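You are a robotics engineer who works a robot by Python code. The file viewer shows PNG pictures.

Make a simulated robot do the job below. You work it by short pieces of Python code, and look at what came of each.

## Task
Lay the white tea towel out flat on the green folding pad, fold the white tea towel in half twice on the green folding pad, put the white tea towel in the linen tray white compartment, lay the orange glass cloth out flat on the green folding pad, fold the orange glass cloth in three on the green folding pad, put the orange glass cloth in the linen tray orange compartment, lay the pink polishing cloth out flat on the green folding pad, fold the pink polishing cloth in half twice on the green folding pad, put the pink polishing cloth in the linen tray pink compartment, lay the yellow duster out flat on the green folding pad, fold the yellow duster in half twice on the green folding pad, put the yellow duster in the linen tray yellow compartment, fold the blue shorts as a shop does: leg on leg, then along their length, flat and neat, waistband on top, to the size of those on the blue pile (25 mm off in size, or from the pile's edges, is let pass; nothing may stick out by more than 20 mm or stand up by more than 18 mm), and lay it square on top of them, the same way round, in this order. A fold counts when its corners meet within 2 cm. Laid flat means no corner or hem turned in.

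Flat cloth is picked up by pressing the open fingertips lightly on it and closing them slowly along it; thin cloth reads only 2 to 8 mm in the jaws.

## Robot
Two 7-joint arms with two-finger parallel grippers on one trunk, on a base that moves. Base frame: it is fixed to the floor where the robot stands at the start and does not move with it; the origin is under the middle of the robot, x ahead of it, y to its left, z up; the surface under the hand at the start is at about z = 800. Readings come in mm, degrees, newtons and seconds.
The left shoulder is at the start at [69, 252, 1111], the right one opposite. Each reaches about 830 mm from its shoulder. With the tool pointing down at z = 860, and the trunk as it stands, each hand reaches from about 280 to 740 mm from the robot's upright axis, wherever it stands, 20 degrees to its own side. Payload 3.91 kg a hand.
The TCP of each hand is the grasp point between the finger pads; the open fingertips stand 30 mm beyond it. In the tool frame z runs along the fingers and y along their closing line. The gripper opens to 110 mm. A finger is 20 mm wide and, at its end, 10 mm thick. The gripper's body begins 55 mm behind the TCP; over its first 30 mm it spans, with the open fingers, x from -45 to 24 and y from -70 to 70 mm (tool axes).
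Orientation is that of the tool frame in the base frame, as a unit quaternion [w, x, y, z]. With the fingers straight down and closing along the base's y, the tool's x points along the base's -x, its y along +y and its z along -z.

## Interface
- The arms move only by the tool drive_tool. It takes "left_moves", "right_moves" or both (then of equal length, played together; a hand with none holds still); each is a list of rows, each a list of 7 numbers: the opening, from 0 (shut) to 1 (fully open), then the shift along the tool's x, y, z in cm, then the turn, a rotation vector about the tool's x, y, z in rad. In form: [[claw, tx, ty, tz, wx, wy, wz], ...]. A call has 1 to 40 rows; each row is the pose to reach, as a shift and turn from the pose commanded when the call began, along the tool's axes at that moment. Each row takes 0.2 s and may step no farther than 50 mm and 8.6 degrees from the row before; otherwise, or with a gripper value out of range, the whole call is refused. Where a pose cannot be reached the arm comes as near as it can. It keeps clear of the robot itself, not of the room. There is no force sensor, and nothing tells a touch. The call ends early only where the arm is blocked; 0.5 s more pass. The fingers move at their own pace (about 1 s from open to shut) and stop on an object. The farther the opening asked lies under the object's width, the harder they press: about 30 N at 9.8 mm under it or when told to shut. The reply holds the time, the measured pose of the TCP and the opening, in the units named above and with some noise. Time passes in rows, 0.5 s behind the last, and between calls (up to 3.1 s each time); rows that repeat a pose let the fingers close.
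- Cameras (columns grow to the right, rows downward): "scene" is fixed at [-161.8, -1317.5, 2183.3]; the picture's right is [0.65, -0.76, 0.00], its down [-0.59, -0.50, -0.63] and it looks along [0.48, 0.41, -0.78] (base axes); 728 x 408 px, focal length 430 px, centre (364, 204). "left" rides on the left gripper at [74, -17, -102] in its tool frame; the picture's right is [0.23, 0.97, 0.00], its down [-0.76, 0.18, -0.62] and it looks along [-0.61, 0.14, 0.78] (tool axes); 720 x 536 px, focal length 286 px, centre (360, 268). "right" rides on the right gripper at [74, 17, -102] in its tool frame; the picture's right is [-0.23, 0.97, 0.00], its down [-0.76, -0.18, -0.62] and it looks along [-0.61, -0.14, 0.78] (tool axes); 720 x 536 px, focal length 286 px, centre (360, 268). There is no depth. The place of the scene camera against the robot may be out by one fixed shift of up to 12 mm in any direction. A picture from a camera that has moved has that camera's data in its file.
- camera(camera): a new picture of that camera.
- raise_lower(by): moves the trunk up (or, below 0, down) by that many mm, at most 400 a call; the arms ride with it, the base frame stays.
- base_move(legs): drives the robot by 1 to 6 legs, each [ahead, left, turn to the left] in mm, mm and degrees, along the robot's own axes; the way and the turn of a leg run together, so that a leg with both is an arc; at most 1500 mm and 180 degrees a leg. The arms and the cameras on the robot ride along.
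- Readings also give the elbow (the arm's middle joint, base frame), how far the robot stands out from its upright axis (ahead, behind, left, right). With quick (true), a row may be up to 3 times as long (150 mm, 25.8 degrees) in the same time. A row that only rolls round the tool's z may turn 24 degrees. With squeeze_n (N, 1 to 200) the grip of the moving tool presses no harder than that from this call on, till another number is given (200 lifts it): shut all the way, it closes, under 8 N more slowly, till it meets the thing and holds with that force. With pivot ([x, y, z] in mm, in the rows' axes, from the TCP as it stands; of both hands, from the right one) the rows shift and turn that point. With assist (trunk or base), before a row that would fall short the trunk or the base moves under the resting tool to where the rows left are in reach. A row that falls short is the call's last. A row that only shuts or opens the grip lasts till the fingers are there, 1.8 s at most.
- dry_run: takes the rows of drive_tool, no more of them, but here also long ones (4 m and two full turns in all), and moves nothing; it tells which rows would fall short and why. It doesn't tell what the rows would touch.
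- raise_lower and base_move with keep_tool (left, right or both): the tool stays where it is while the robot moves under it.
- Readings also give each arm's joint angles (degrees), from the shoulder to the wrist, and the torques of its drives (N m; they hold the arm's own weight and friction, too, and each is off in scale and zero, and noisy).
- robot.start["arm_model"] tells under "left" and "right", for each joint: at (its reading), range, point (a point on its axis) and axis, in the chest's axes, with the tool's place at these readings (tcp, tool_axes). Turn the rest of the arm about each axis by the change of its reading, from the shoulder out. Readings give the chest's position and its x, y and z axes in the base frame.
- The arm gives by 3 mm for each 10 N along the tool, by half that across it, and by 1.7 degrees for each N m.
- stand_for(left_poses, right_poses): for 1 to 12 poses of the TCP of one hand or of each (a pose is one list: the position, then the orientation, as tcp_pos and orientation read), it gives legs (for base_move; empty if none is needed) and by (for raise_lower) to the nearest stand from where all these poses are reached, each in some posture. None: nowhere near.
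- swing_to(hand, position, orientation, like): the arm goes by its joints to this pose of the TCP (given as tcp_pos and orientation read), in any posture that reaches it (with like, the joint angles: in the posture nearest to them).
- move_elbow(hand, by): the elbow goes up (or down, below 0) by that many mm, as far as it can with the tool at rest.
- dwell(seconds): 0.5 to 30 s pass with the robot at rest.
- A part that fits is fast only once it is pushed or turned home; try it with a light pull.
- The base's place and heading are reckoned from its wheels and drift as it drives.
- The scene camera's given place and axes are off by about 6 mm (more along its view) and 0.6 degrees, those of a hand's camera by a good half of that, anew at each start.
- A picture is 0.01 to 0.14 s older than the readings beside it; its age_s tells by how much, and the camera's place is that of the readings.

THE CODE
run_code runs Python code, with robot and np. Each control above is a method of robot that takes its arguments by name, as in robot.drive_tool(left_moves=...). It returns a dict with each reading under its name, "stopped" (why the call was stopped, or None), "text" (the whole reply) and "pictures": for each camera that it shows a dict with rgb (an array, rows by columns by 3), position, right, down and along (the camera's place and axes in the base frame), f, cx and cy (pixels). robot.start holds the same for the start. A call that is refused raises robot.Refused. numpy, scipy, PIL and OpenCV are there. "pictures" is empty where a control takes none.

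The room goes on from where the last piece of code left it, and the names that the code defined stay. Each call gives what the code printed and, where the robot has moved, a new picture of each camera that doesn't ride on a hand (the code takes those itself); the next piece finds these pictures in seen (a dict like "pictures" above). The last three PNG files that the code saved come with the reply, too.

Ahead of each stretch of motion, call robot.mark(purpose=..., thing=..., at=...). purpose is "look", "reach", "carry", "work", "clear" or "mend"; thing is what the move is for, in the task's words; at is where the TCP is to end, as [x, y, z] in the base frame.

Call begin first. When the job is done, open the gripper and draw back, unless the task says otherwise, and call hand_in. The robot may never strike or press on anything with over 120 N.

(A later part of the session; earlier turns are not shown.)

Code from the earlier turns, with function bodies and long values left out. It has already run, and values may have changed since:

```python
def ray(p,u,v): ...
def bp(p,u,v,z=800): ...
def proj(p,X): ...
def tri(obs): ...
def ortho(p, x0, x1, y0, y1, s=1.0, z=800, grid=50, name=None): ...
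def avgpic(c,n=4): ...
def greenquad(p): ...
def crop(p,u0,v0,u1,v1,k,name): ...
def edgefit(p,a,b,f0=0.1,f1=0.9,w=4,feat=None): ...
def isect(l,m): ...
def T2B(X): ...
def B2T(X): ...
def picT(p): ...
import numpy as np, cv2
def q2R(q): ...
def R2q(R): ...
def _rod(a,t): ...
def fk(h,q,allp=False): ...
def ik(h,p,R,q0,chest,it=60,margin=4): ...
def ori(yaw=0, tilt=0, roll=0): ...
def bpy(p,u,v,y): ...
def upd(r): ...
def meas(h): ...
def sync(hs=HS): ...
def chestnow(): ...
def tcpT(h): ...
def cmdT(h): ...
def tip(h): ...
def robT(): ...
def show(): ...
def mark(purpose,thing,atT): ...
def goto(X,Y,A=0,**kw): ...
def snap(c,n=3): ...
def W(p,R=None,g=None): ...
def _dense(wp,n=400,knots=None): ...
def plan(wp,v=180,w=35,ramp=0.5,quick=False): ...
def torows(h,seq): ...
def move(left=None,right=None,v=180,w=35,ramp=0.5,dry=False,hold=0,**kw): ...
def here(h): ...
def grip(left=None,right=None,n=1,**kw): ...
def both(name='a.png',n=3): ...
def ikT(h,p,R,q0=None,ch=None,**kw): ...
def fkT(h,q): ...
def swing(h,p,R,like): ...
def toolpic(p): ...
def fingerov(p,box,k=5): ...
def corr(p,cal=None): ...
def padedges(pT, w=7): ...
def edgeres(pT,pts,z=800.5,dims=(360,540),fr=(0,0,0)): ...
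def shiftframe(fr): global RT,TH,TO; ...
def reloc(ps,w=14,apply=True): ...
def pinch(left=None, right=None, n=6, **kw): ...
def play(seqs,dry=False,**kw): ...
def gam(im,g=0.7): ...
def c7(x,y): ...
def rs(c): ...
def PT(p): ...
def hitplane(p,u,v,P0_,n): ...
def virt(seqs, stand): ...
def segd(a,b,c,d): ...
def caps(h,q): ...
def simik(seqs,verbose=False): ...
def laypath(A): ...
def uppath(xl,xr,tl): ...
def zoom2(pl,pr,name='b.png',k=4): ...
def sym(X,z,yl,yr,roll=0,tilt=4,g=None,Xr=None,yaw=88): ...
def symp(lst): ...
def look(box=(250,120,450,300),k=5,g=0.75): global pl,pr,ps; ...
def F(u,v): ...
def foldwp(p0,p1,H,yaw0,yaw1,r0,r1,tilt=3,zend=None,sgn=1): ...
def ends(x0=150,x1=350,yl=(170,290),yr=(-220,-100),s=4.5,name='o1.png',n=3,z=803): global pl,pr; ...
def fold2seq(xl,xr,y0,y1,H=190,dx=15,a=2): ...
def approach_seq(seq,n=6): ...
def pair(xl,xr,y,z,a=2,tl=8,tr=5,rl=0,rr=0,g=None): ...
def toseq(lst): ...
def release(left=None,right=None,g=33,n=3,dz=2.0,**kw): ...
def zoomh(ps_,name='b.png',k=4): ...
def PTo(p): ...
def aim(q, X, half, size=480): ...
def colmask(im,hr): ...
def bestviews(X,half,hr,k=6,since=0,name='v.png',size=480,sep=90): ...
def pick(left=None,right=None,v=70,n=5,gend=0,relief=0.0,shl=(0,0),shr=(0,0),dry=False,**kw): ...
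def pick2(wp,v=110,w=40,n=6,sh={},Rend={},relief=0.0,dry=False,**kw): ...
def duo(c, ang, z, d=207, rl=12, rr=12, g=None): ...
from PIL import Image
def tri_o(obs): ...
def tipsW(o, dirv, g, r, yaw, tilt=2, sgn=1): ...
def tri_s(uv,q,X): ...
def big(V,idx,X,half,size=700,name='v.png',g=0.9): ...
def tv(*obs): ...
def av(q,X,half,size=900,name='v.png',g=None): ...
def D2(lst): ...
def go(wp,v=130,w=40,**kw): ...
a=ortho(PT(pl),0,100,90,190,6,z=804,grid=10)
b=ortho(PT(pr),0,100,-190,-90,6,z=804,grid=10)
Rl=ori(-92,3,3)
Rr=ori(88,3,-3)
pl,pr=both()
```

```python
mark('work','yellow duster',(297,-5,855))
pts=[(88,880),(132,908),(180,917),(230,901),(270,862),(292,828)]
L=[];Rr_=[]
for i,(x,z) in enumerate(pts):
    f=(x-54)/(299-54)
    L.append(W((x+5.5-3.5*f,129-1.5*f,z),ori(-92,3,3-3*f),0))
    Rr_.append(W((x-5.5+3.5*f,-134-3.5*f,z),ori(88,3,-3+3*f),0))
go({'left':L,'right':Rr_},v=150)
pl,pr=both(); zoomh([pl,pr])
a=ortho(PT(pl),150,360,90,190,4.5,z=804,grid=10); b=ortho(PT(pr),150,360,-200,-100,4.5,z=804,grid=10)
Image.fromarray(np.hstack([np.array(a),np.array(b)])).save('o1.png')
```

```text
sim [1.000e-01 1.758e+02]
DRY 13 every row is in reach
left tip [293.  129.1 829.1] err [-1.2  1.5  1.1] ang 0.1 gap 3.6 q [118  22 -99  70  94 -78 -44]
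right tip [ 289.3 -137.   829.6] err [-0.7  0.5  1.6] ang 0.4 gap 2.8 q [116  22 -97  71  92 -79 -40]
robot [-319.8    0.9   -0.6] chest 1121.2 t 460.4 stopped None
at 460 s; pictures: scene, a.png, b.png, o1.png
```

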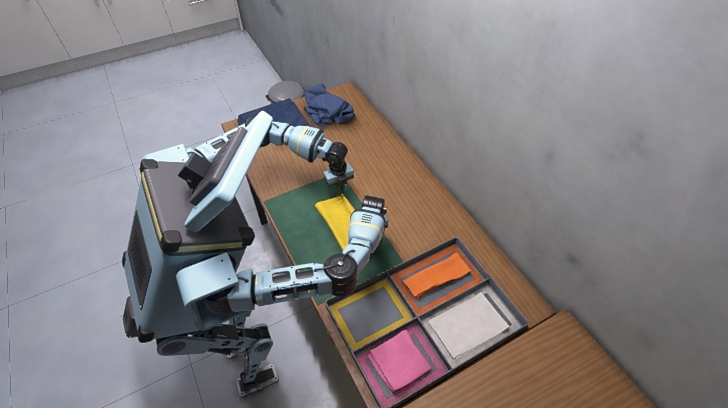

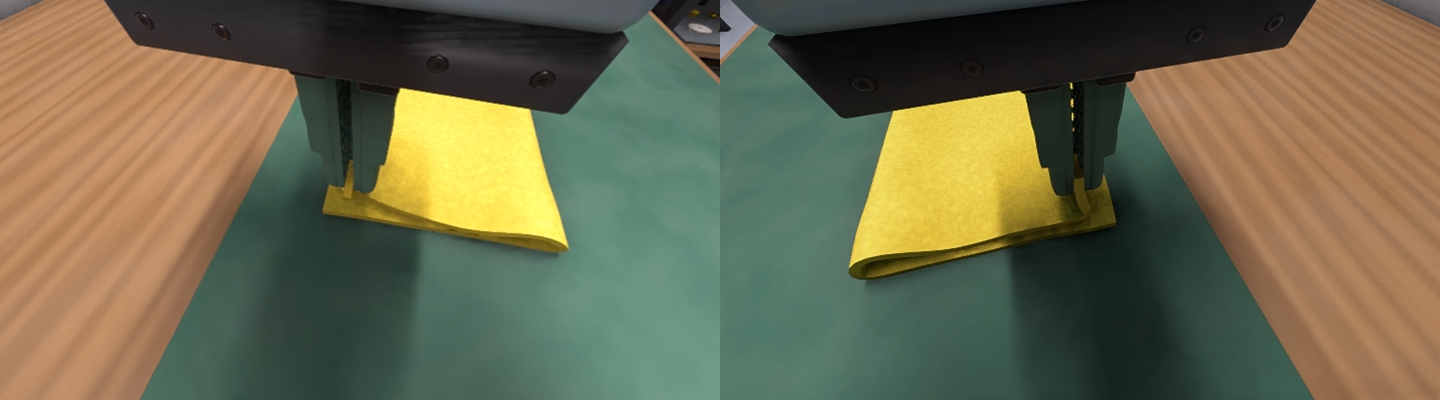

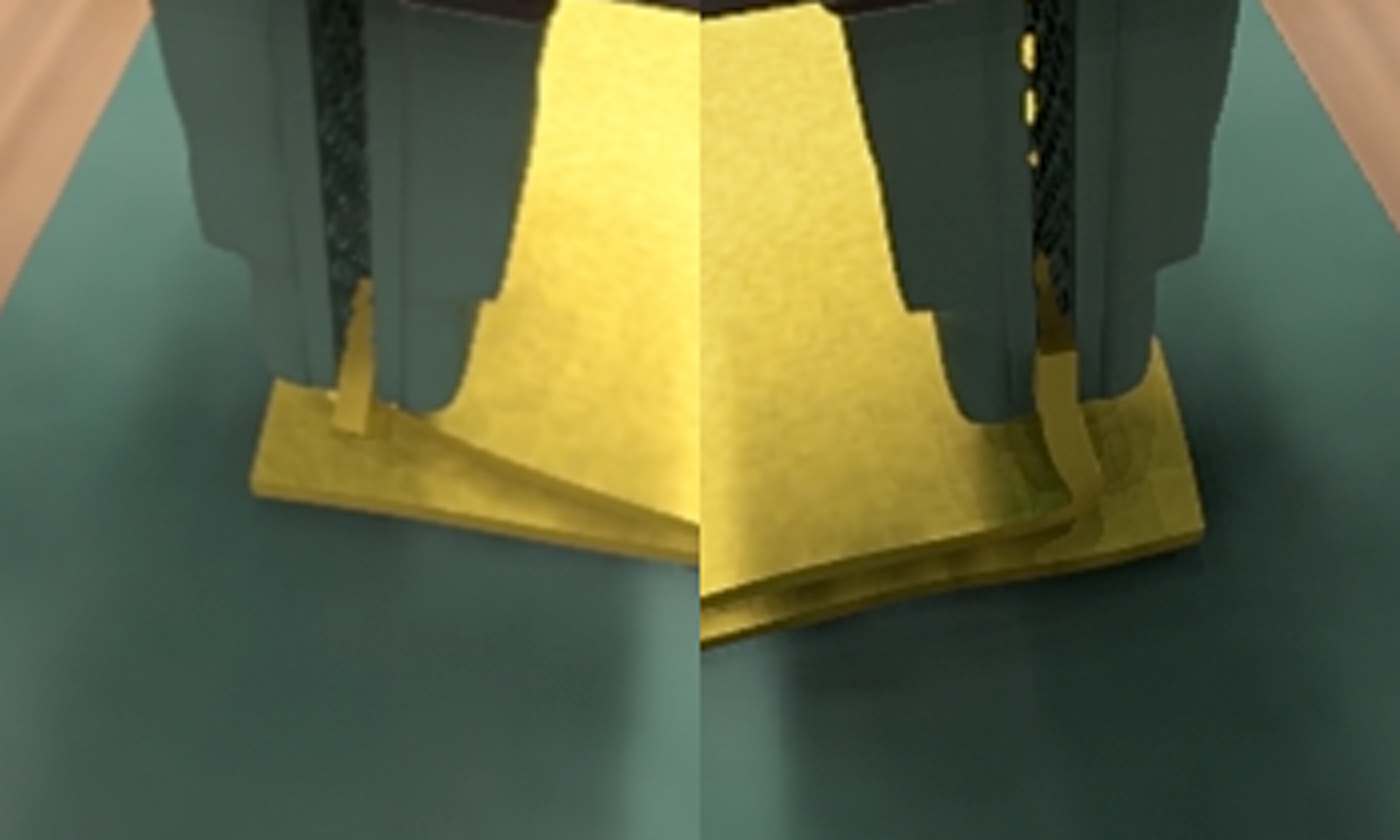

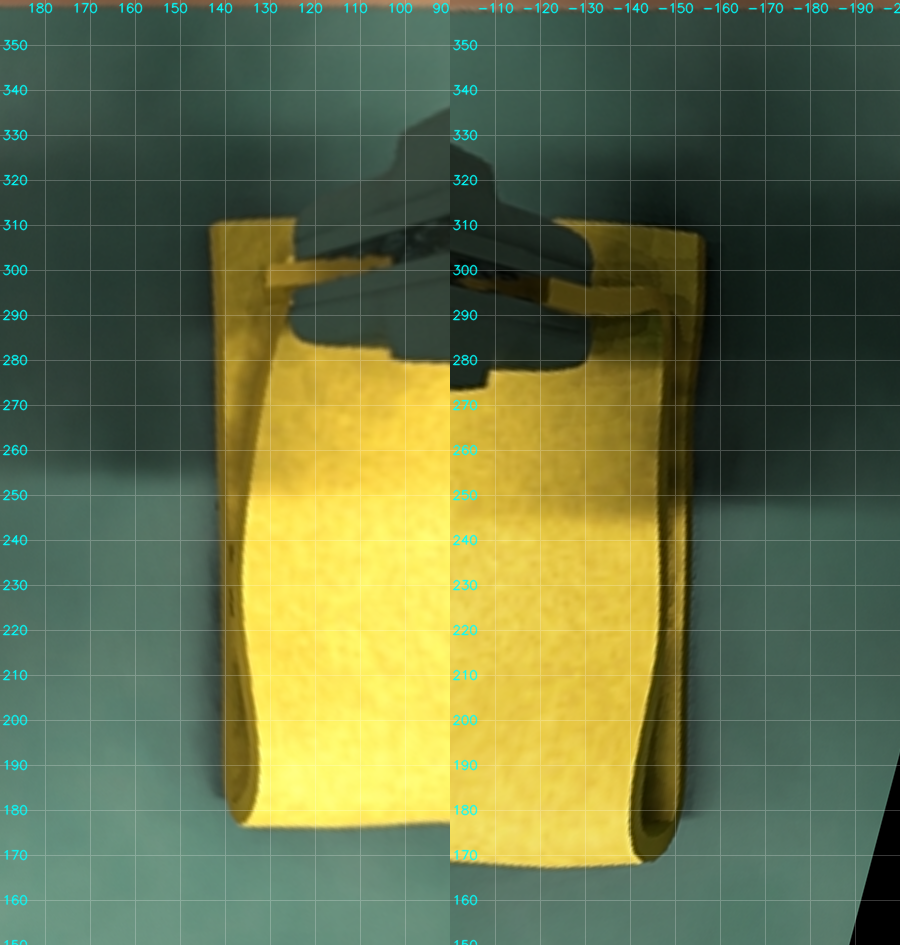

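```python
mark('work','yellow duster',(287,1,845))
Rl=ori(-91,3,0); Rr=ori(89,3,0)
go({'left':[W((285,133,824),Rl,0),W((282,135,816),Rl,0)],'right':[W((290,-133.5,824),Rr,0),W((292,-131,816),Rr,0)]},v=45)
pl,pr=both(); zoomh([pl,pr])
a=ortho(PT(pl),150,360,90,190,4.5,z=806,grid=10); b=ortho(PT(pr),150,360,-200,-100,4.5,z=806,grid=10)
Image.fromarray(np.hstack([np.array(a),np.array(b)])).save('o1.png')
```

```text
sim [1.000e-01 1.779e+02]
DRY 5 every row is in reach
left tip [281.  135.9 816.3] err [-1.   0.9  0.3] ang 0.1 gap 3.6 q [117  24 -99  74  93 -77 -41]
right tip [ 292.5 -130.   819.1] err [0.4 1.  3.1] ang 0.2 gap 2.8 q [115  20 -97  68  92 -79 -42]
robot [-319.8    0.9   -0.6] chest 1121.2 t 461.7 stopped None
at 462 s; pictures: scene, a.png, b.png, o1.png
```

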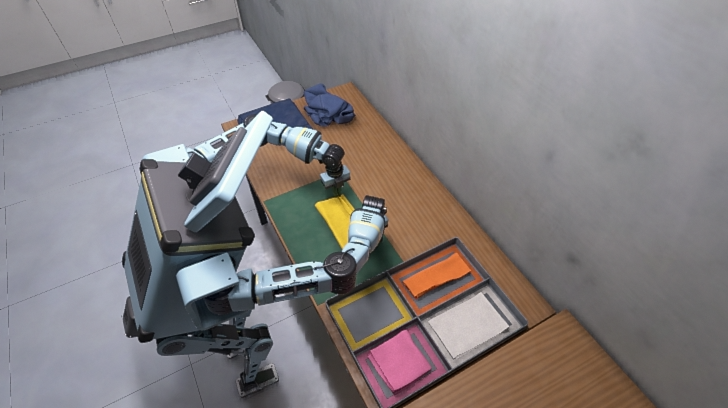

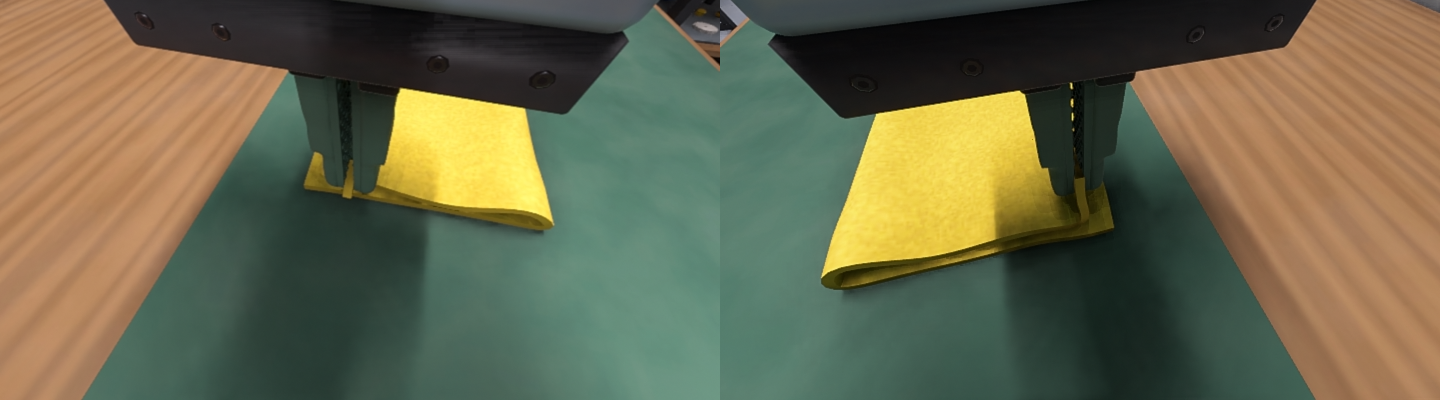

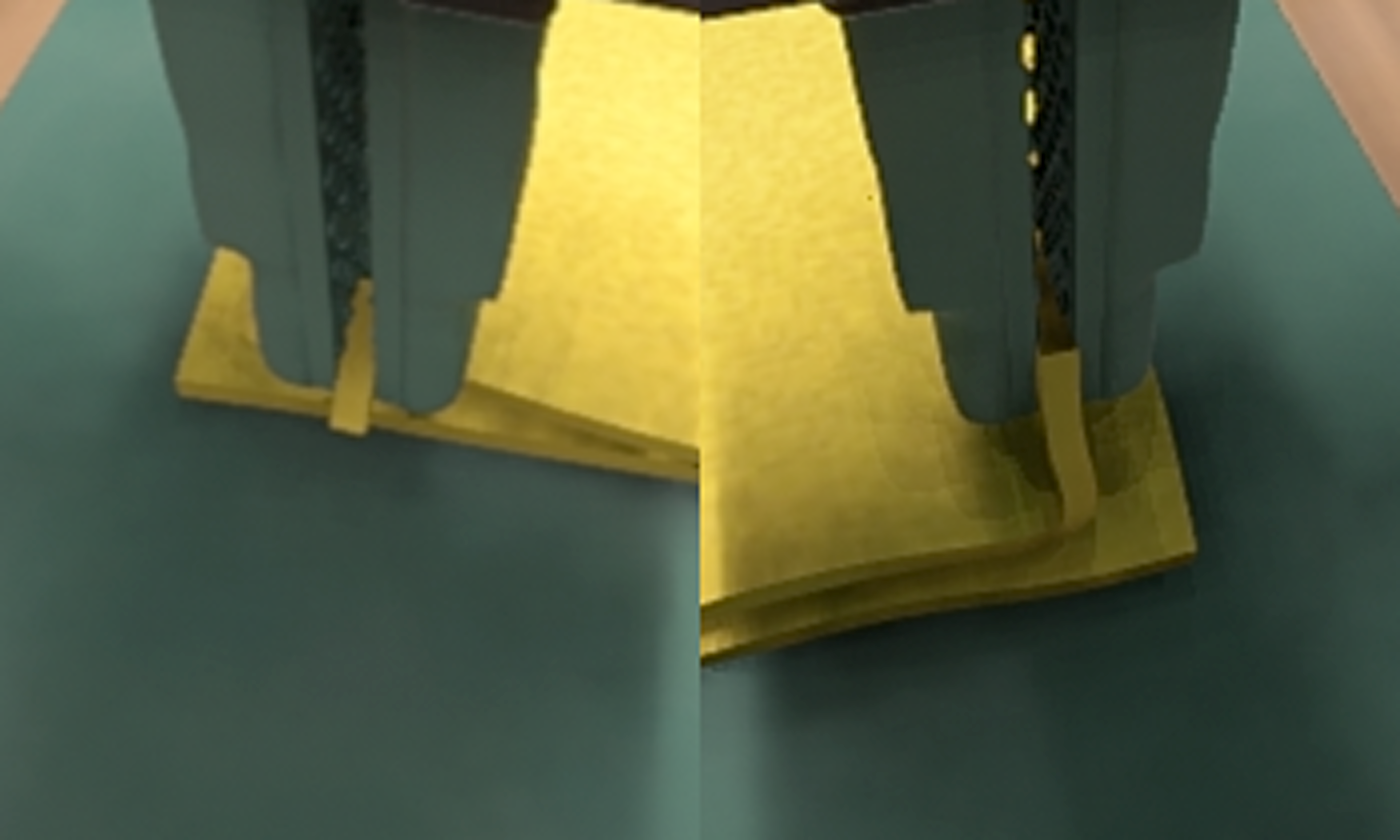

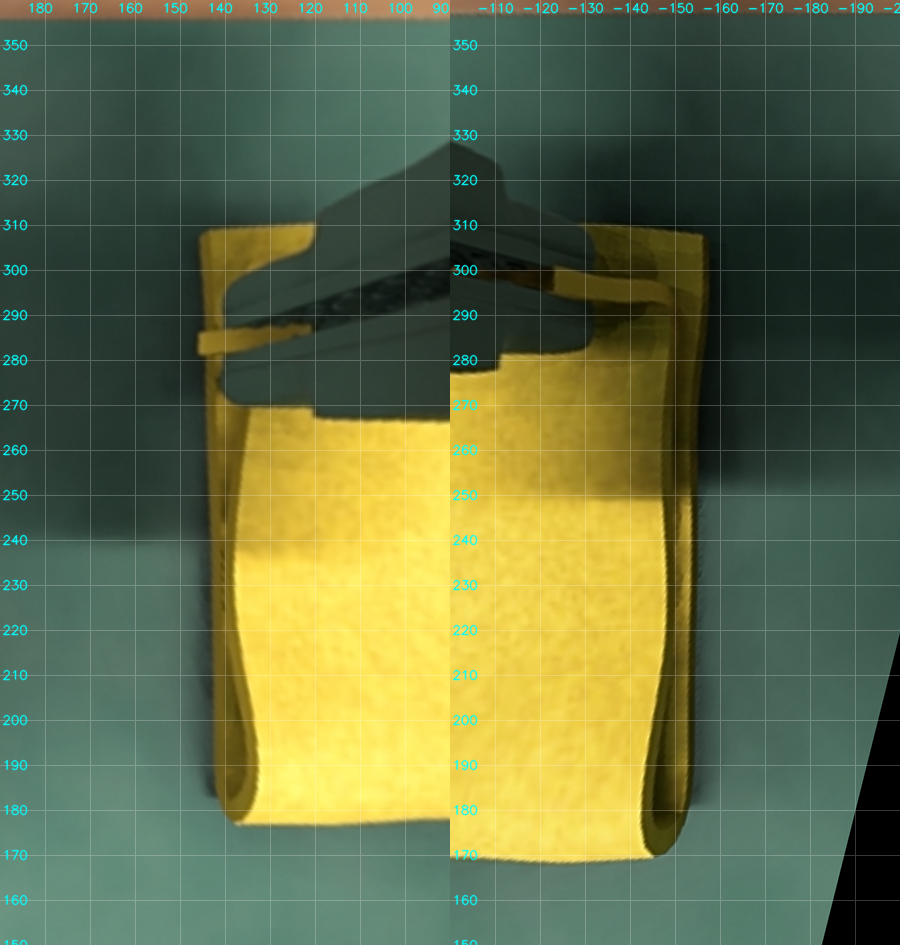

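```python
mark('mend','yellow duster',(163,0,950))
L=[W((272,135,850),Rl,0),W((228,134,892),Rl,0),W((163,134,912),Rl,0)]
R_=[W((276,-131,858),Rr,0),W((228,-131,908),Rr,0),W((158,-131,928),Rr,0)]
go({'left':L,'right':R_},v=130)
pl,pr=both(); zoomh([pl,pr])
a=ortho(PT(pl),110,360,90,190,3.8,z=804,grid=10); b=ortho(PT(pr),110,360,-200,-100,3.8,z=804,grid=10)
Image.fromarray(np.hstack([np.array(a),np.array(b)])).save('o1.png')
```

```text
sim [  0.3 178. ]
DRY 10 every row is in reach
left tip [163.4 135.4 913.9] err [0.4 1.4 1.9] ang 0.1 gap 3.6 q [127  37 -96 108  97 -84 -21]
right tip [ 158.3 -129.   929. ] err [0.3 2.1 1. ] ang 0.1 gap 2.8 q [126  35 -93 107  97 -87 -18]
robot [-319.8    0.9   -0.6] chest 1120.8 t 464.2 stopped None
at 464 s; pictures: scene, a.png, b.png, o1.png
```

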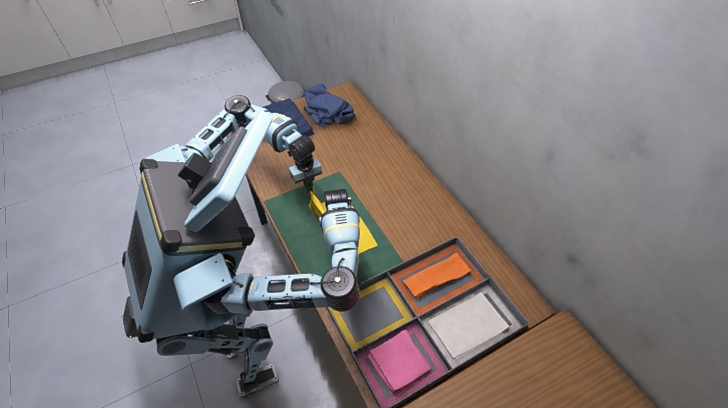

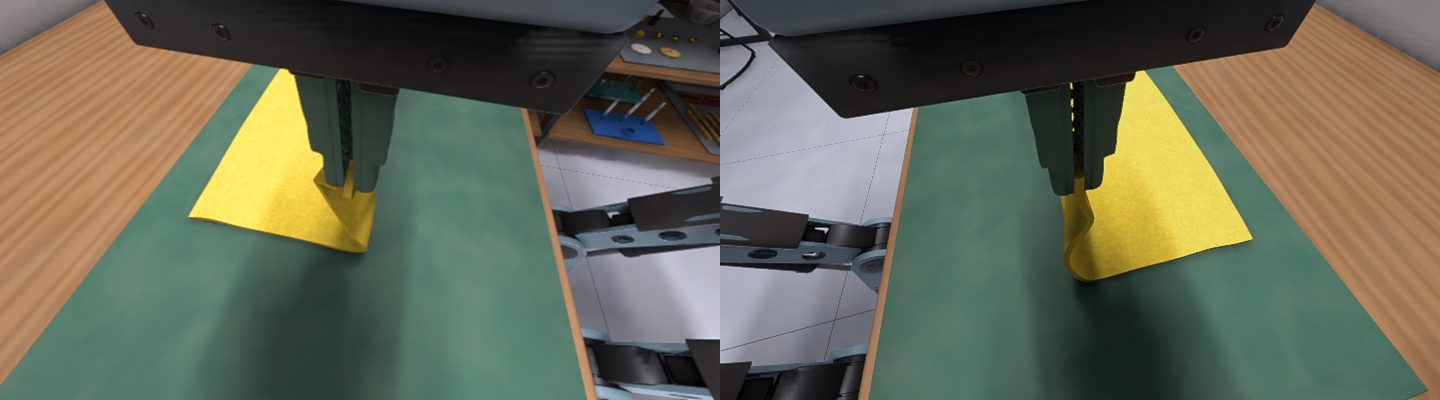

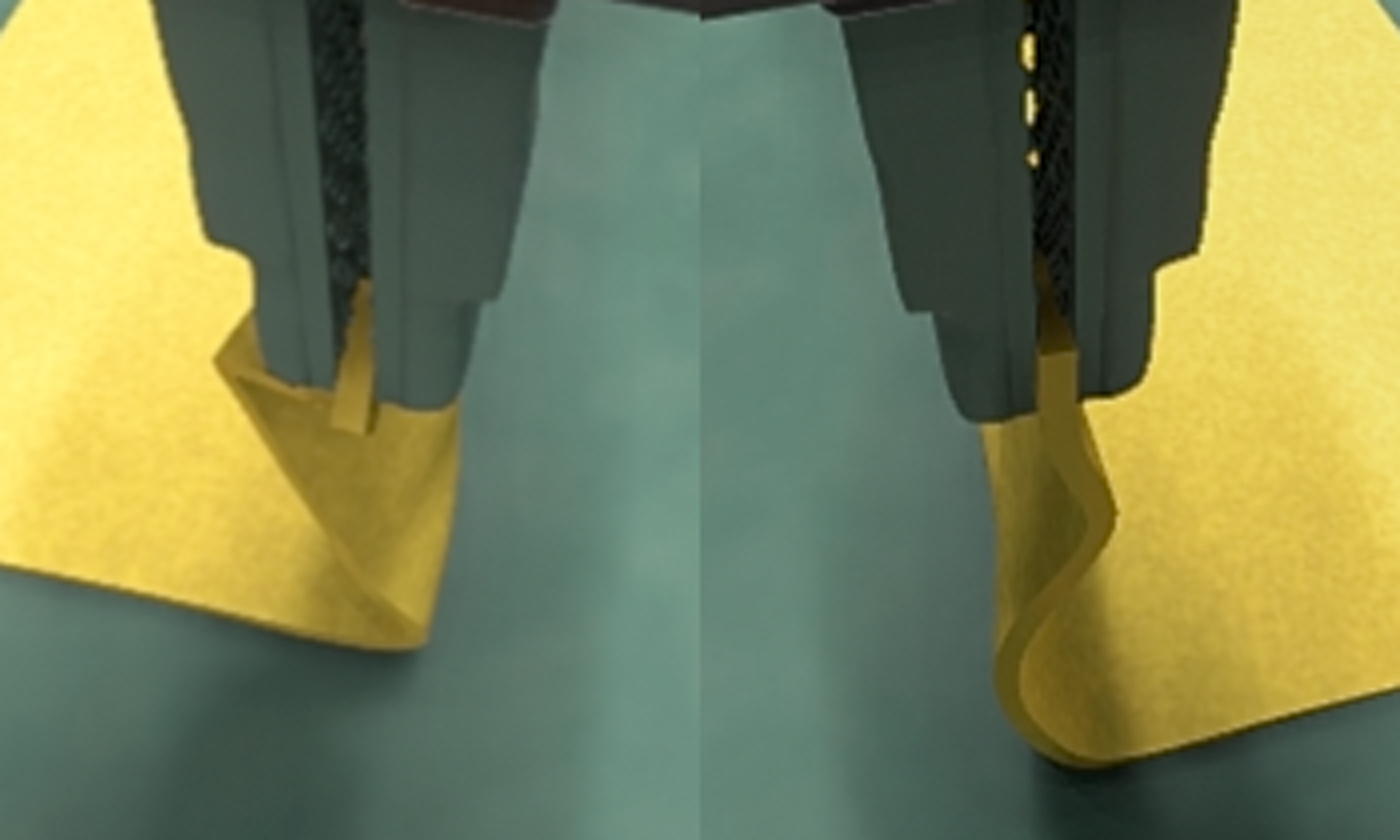

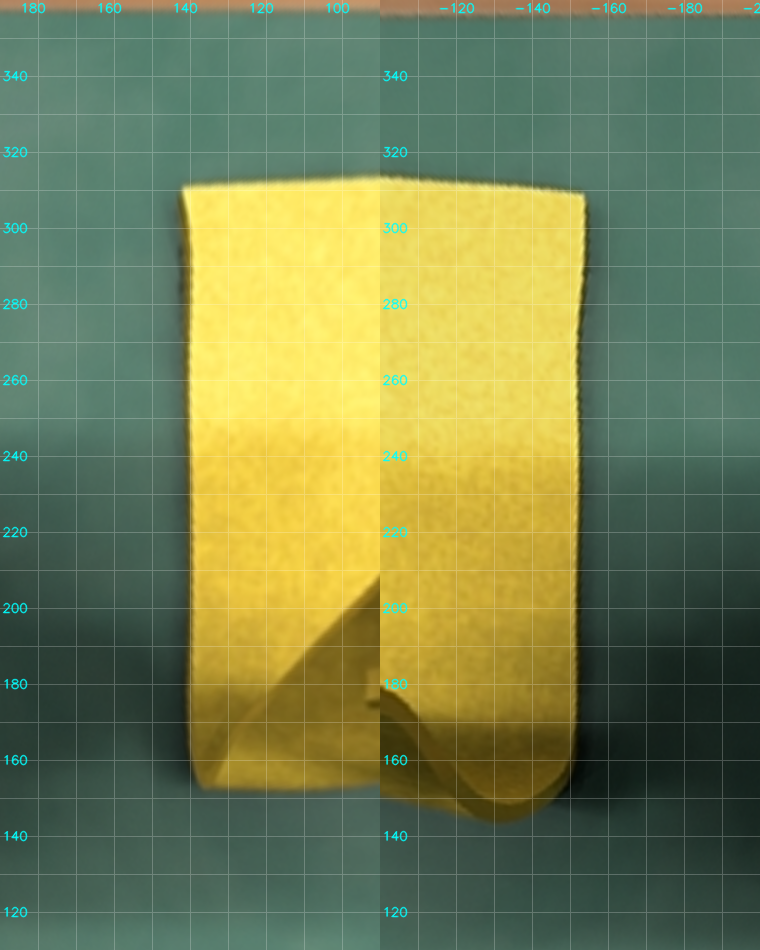

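```python
mark('work','yellow duster',(285,2,848))
L=[W((x,135,z),Rl,0) for x,z in [(200,903),(240,878),(265,846),(276,824),(279,817)]]
R_=[W((x,-130,z),Rr,0) for x,z in [(200,914),(245,887),(274,849),(286,824),(289,817)]]
go({'left':L,'right':R_},v=110)
pl,pr=both(); zoomh([pl,pr])
a=ortho(PT(pl),140,340,90,190,4.5,z=806,grid=10); b=ortho(PT(pr),140,340,-200,-100,4.5,z=806,grid=10)
Image.fromarray(np.hstack([np.array(a),np.array(b)])).save('o1.png')
```

```text
sim [  0.3 177.7]
DRY 11 every row is in reach
left tip [277.8 136.  817.5] err [-1.2  1.   0.5] ang 0.1 gap 3.6 q [ 117   25 -100   75   93  -77  -41]
right tip [ 290.1 -129.7  819.7] err [1.  0.4 2.7] ang 0.2 gap 2.8 q [115  21 -97  69  91 -79 -41]
robot [-319.9    1.    -0.6] chest 1121.0 t 467.0 stopped None
at 467 s; pictures: scene, a.png, b.png, o1.png
```

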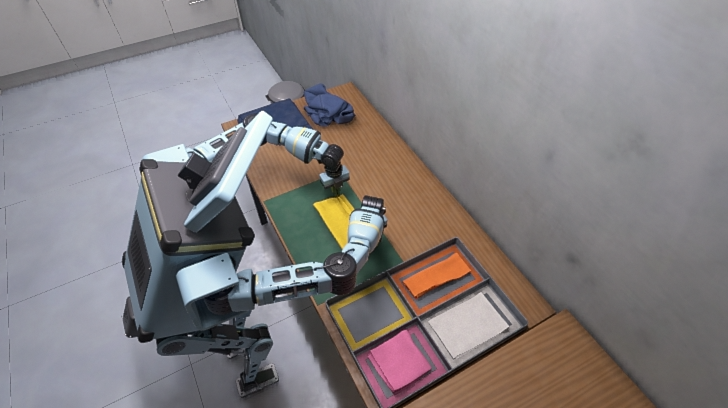

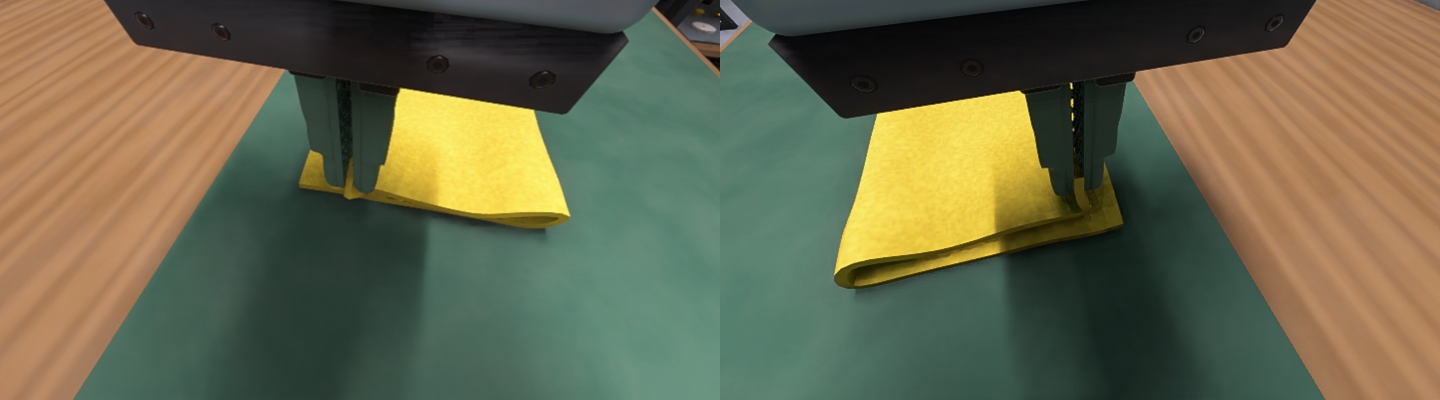

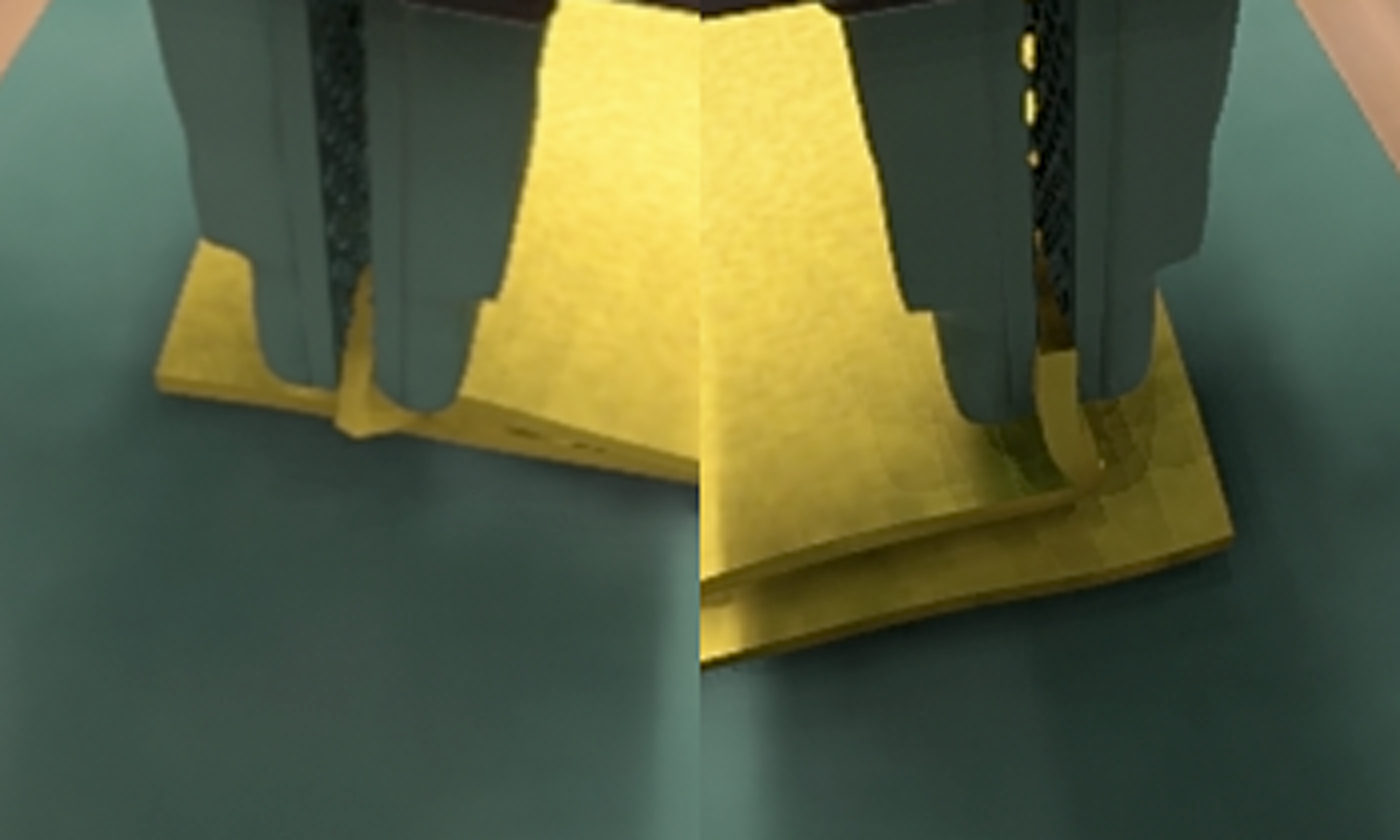

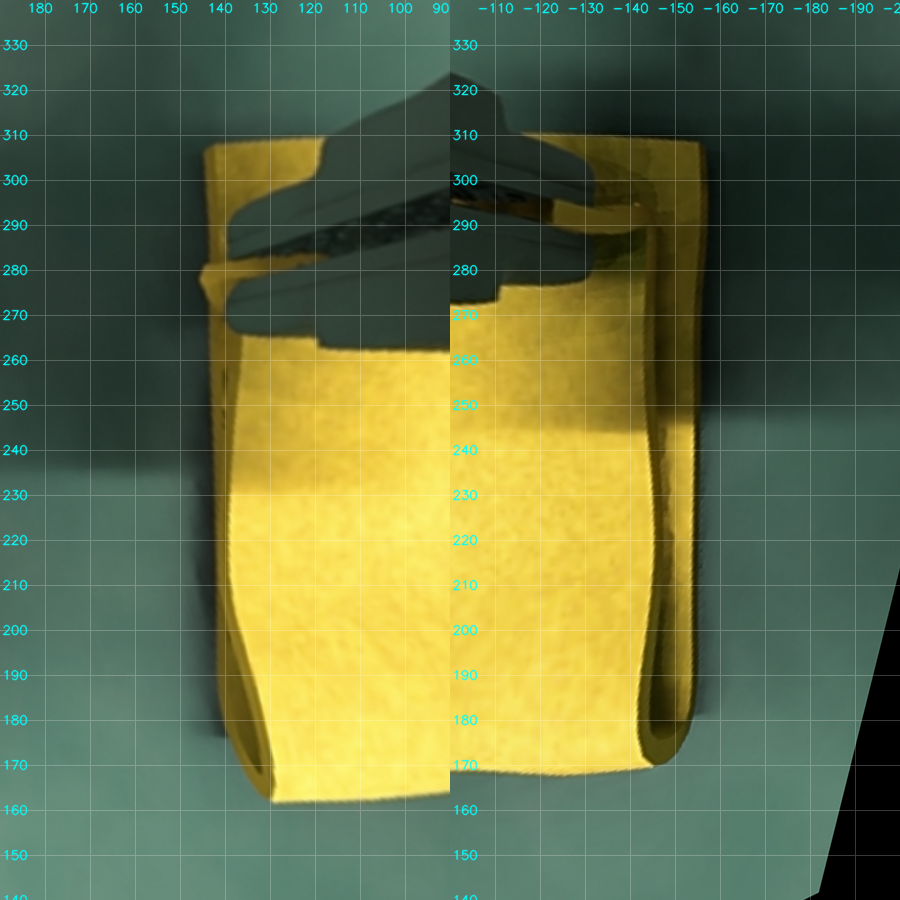

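```python
mark('mend','yellow duster',(268,2,848))
L=[W((x,135,z),Rl,0) for x,z in [(262,856),(218,894),(160,910),(190,900),(228,876),(251,845),(261,824),(264,817)]]
R_=[W((x,-130,z),Rr,0) for x,z in [(270,862),(222,906),(155,922),(192,911),(234,884),(257,848),(268,825),(271,818)]]
go({'left':L[:3],'right':R_[:3]},v=140)
go({'left':L[3:],'right':R_[3:]},v=120)
pl,pr=both(); zoomh([pl,pr])
a=ortho(PT(pl),140,340,90,190,4.5,z=806,grid=10); b=ortho(PT(pr),140,340,-200,-100,4.5,z=806,grid=10)
Image.fromarray(np.hstack([np.array(a),np.array(b)])).save('o1.png')
```

```text
sim [  0.3 177.7]
DRY 10 every row is in reach
left tip [157.8 134.6 909.8] err [-2.2 -0.3 -0.2] ang 0.1 gap 3.6 q [128  37 -97 108  97 -83 -20]
right tip [ 155.4 -130.3  923.8] err [ 0.4 -0.2  1.8] ang 0.1 gap 2.8 q [126  35 -93 108  97 -86 -17]
robot [-319.8    0.9   -0.6] chest 1118.4 t 469.4 stopped None
sim [  0.3 177.7]
DRY 10 every row is in reach
left tip [263.2 135.2 819.3] err [-0.9  0.2  2.3] ang 0.1 gap 3.6 q [ 117   27 -100   80   92  -77  -38]
right tip [ 271.4 -128.9  818.2] err [0.4 1.1 0.2] ang 0.1 gap 2.8 q [115  23 -97  75  90 -79 -38]
robot [-319.8    0.9   -0.6] chest 1122.1 t 472.0 stopped None
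at 472 s; pictures: scene, a.png, b.png, o1.png
```

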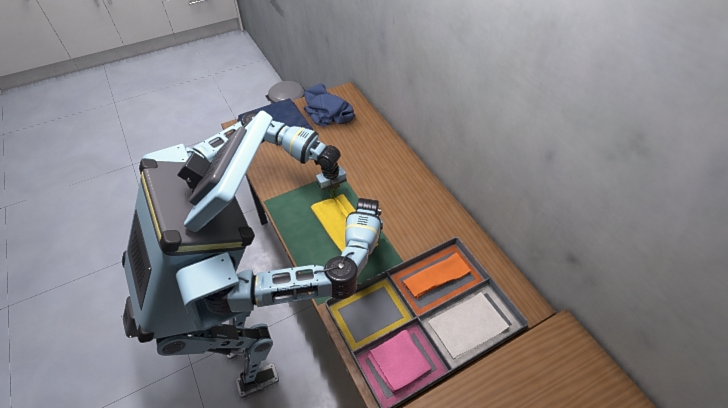

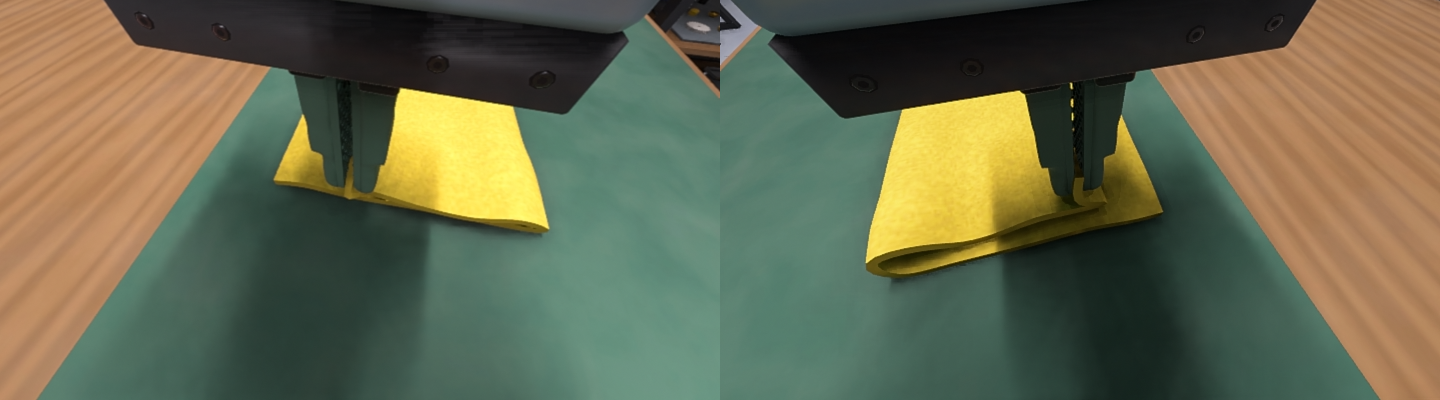

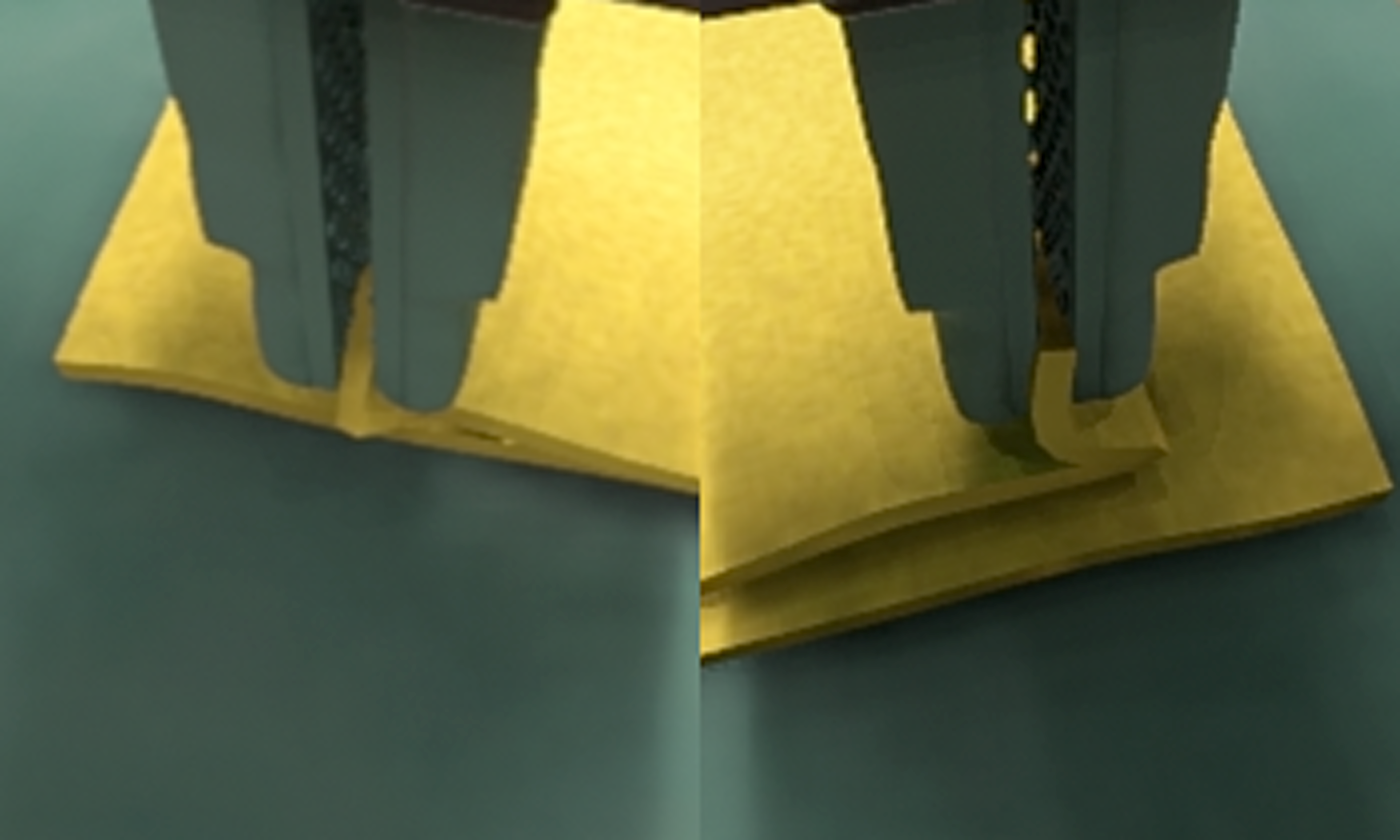

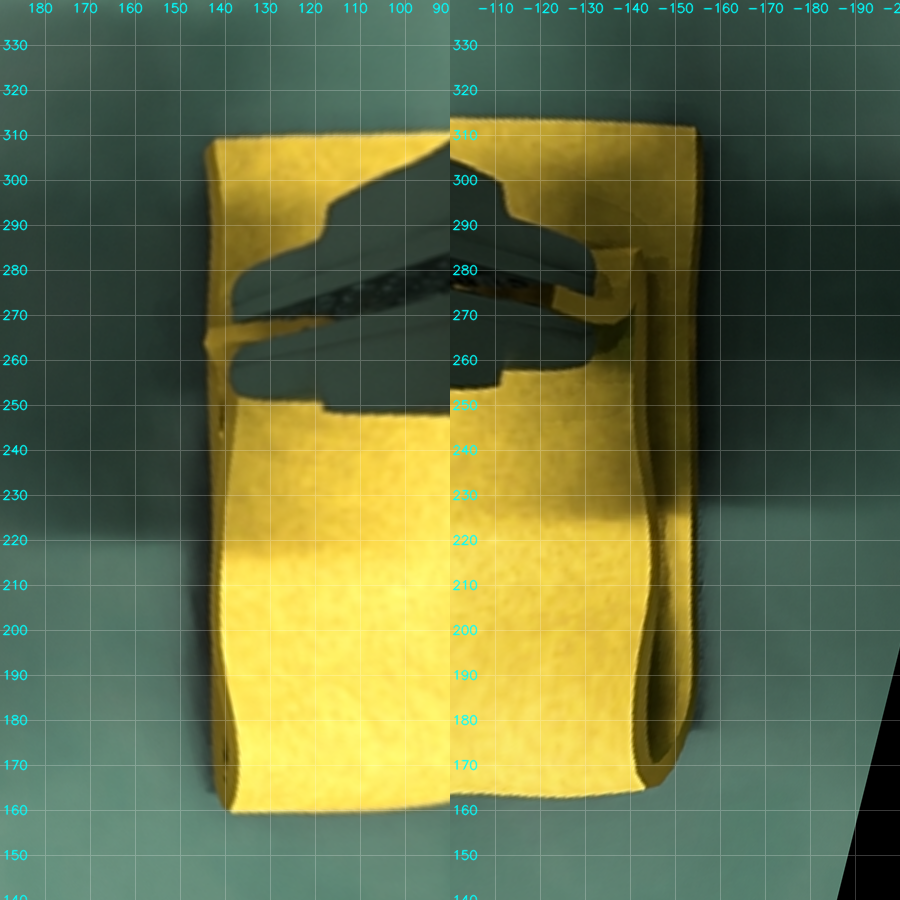

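```python
mark('clear','yellow duster',(300,2,890))
rows={'left':[],'right':[]}
for xl,xr,z,g in [(270,278,820,0),(275,284,821,0),(283,292,821,20),(294,302,822,34),(305,312,824,36)]:
    rows['left'].append((np.array([xl,135,z],float),Rl,g)); rows['right'].append((np.array([xr,-130,z],float),Rr,g))
play(rows)
go({'left':[W((307,135,840),Rl,36),W((300,136,865),Rl,36)],'right':[W((313,-131,840),Rr,36),W((303,-134,865),Rr,36)]},v=100)
pl,pr=both(); zoomh([pl,pr])
a=ortho(PT(pl),140,340,90,190,4.5,z=808,grid=10); b=ortho(PT(pr),140,340,-200,-100,4.5,z=808,grid=10)
Image.fromarray(np.hstack([np.array(a),np.array(b)])).save('o1.png')
```

```text
sim [  0.2 177.8]
DRY 5 every row is in reach
left tip [299.3 138.5 865.1] err [-0.8  2.5  0.1] ang 0.1 gap 36.3 q [122  23 -98  70  97 -82 -45]
right tip [ 303.3 -133.4  867. ] err [0.4 0.7 2. ] ang 0.2 gap 36.0 q [120  20 -95  66  95 -84 -44]
robot [-319.8    0.9   -0.6] chest 1116.7 t 474.8 stopped None
at 475 s; pictures: scene, a.png, b.png, o1.png
```

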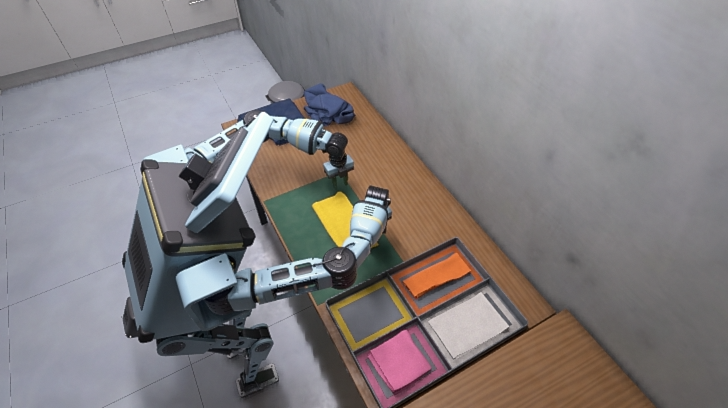

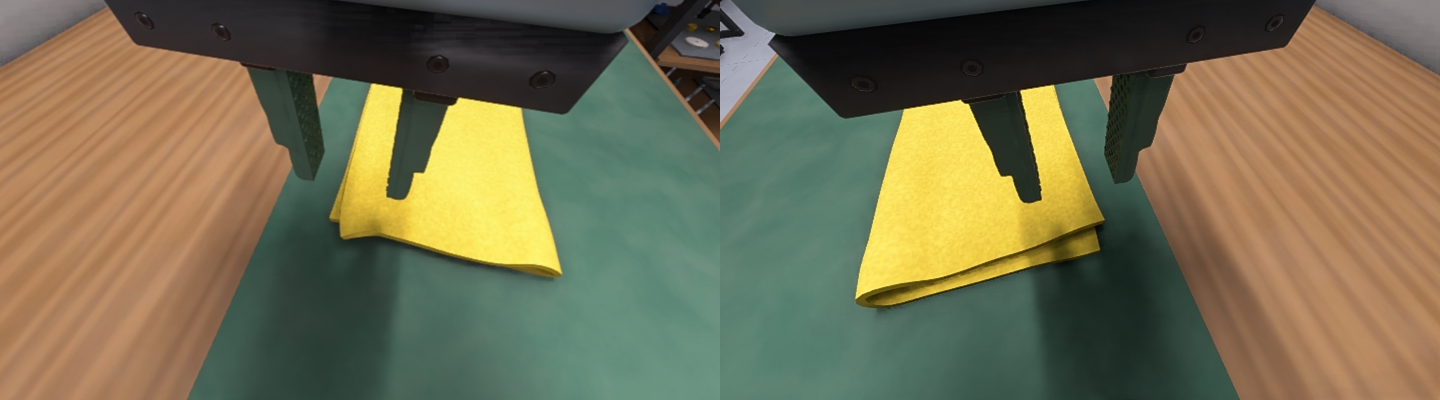

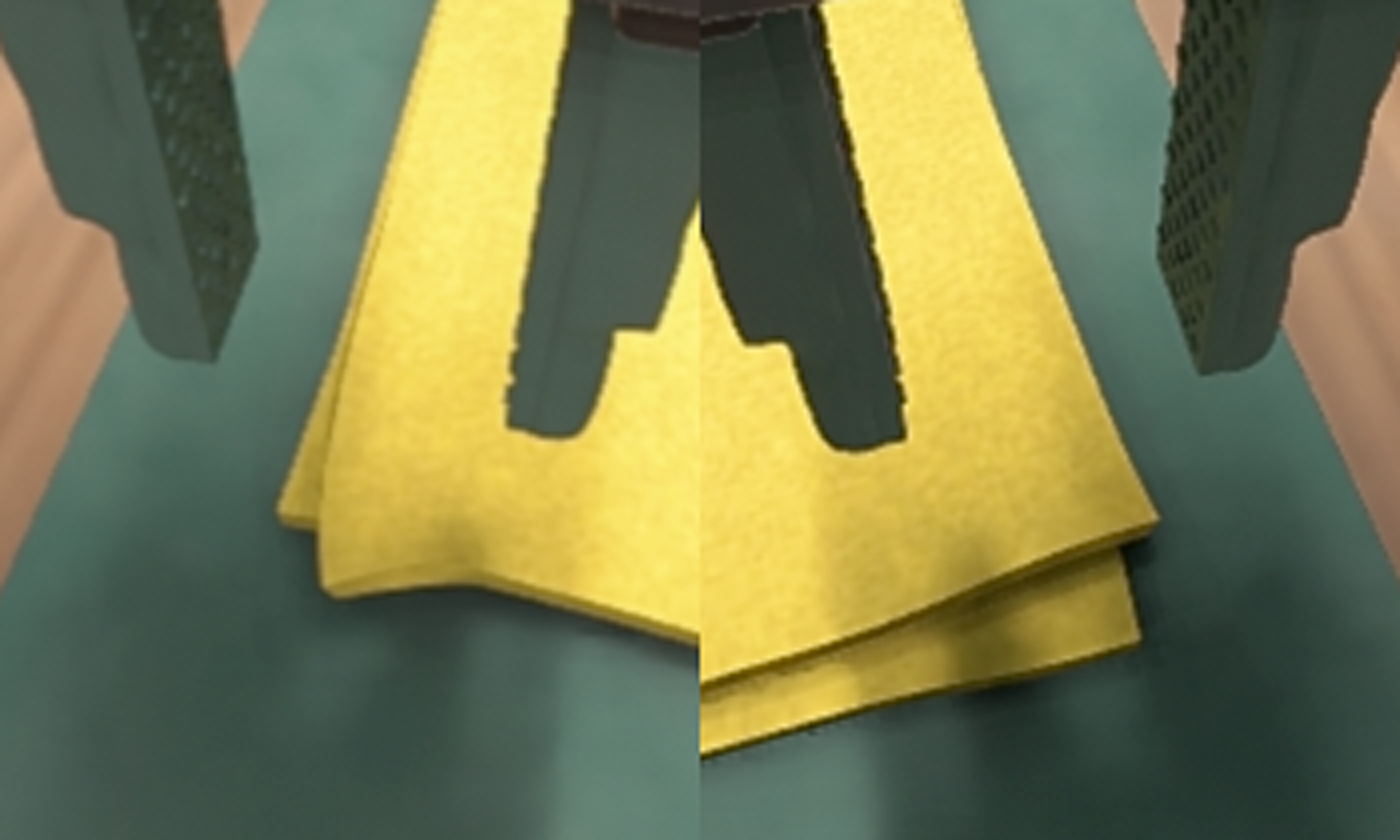

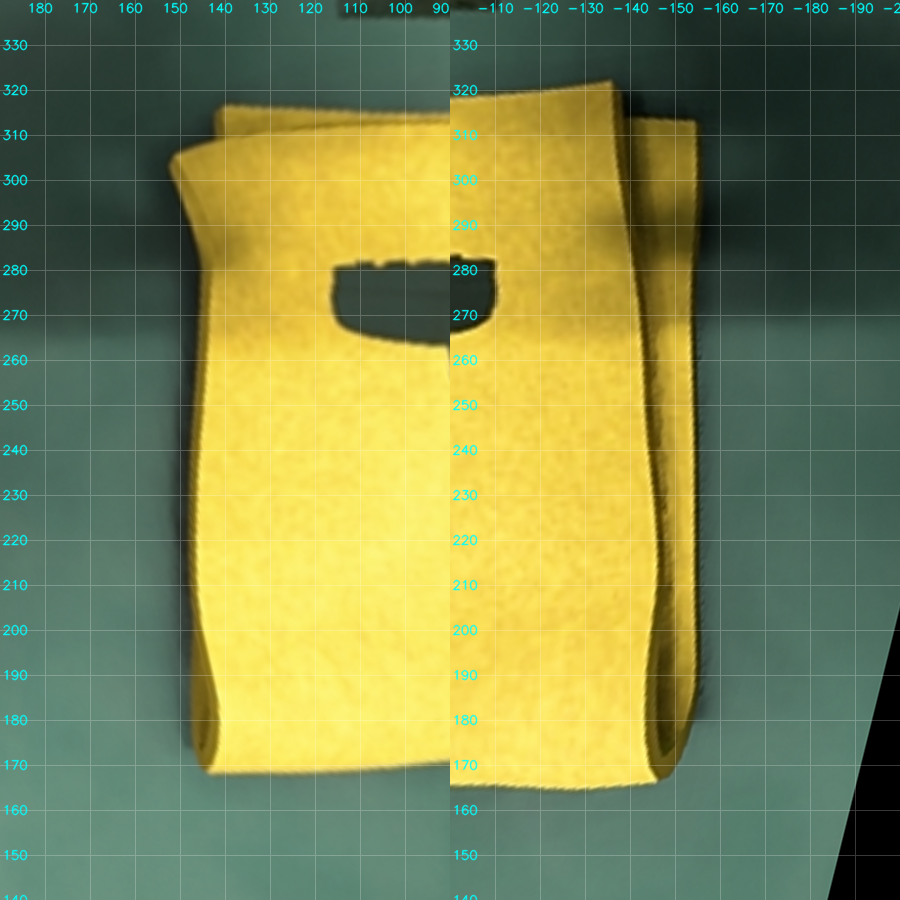

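```python
qlA,qrA=PT(pl),PT(pr)
mark('reach','yellow duster',(245,-140,875))
goto(-228,-100,0); show()
pl,pr=both(); reloc([pl,pr]); qlB,qrB=PT(pl),PT(pr)
L=[W((310,0,875),ori(-60,5,0),40),W((220,-70,872),ori(-25,6,3),40),W((188,-140,845),ori(0,6,8),40)]
R_=[W((385,-215,878),ori(120,4,0),44),W((345,-180,872),ori(155,4,-3),44),W((302,-142,845),ori(180,4,-7),44)]
go({'left':L,'right':R_},v=170,w=42)
pl,pr=both(); ql,qr=PT(pl),PT(pr)
a=ortho(ql,150,250,-190,-90,6,z=804,grid=10); b=ortho(qr,250,350,-190,-90,6,z=804,grid=10)
Image.fromarray(np.hstack([np.array(a),np.array(b)])).save('o1.png')
```

```text
left tip [390.7  41.  864.9] err [0. 0. 0.] ang 0.0 gap 36.3 q [122  23 -98  70  97 -82 -45]
right tip [ 398.4 -230.1  866.7] err [0. 0. 0.] ang 0.0 gap 36.0 q [120  20 -95  66  95 -84 -44]
robot [-223.7 -103.3    0. ] chest 1117.9 t 476.7 stopped None
reloc [ 0.53 -0.55 -0.14] [[0, 7, 9, 0], [0, 3, 10, 2]] res 0.65
sim [ 0.3 31.4]
DRY 14 every row is in reach
left tip [ 189.5 -140.4  845.9] err [ 1.4 -0.5  0.9] ang 0.3 gap 40.3 q [ 125    1 -104   99   89  -85   98]
right tip [ 300.6 -143.2  846.1] err [-1.4 -1.1  1.1] ang 0.2 gap 44.4 q [ 115   20  -92   85   93  -82 -115]
robot [-2.238e+02 -1.035e+02  2.000e-01] chest 1119.0 t 479.9 stopped None
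at 480 s; pictures: scene, a.png, o1.png
```

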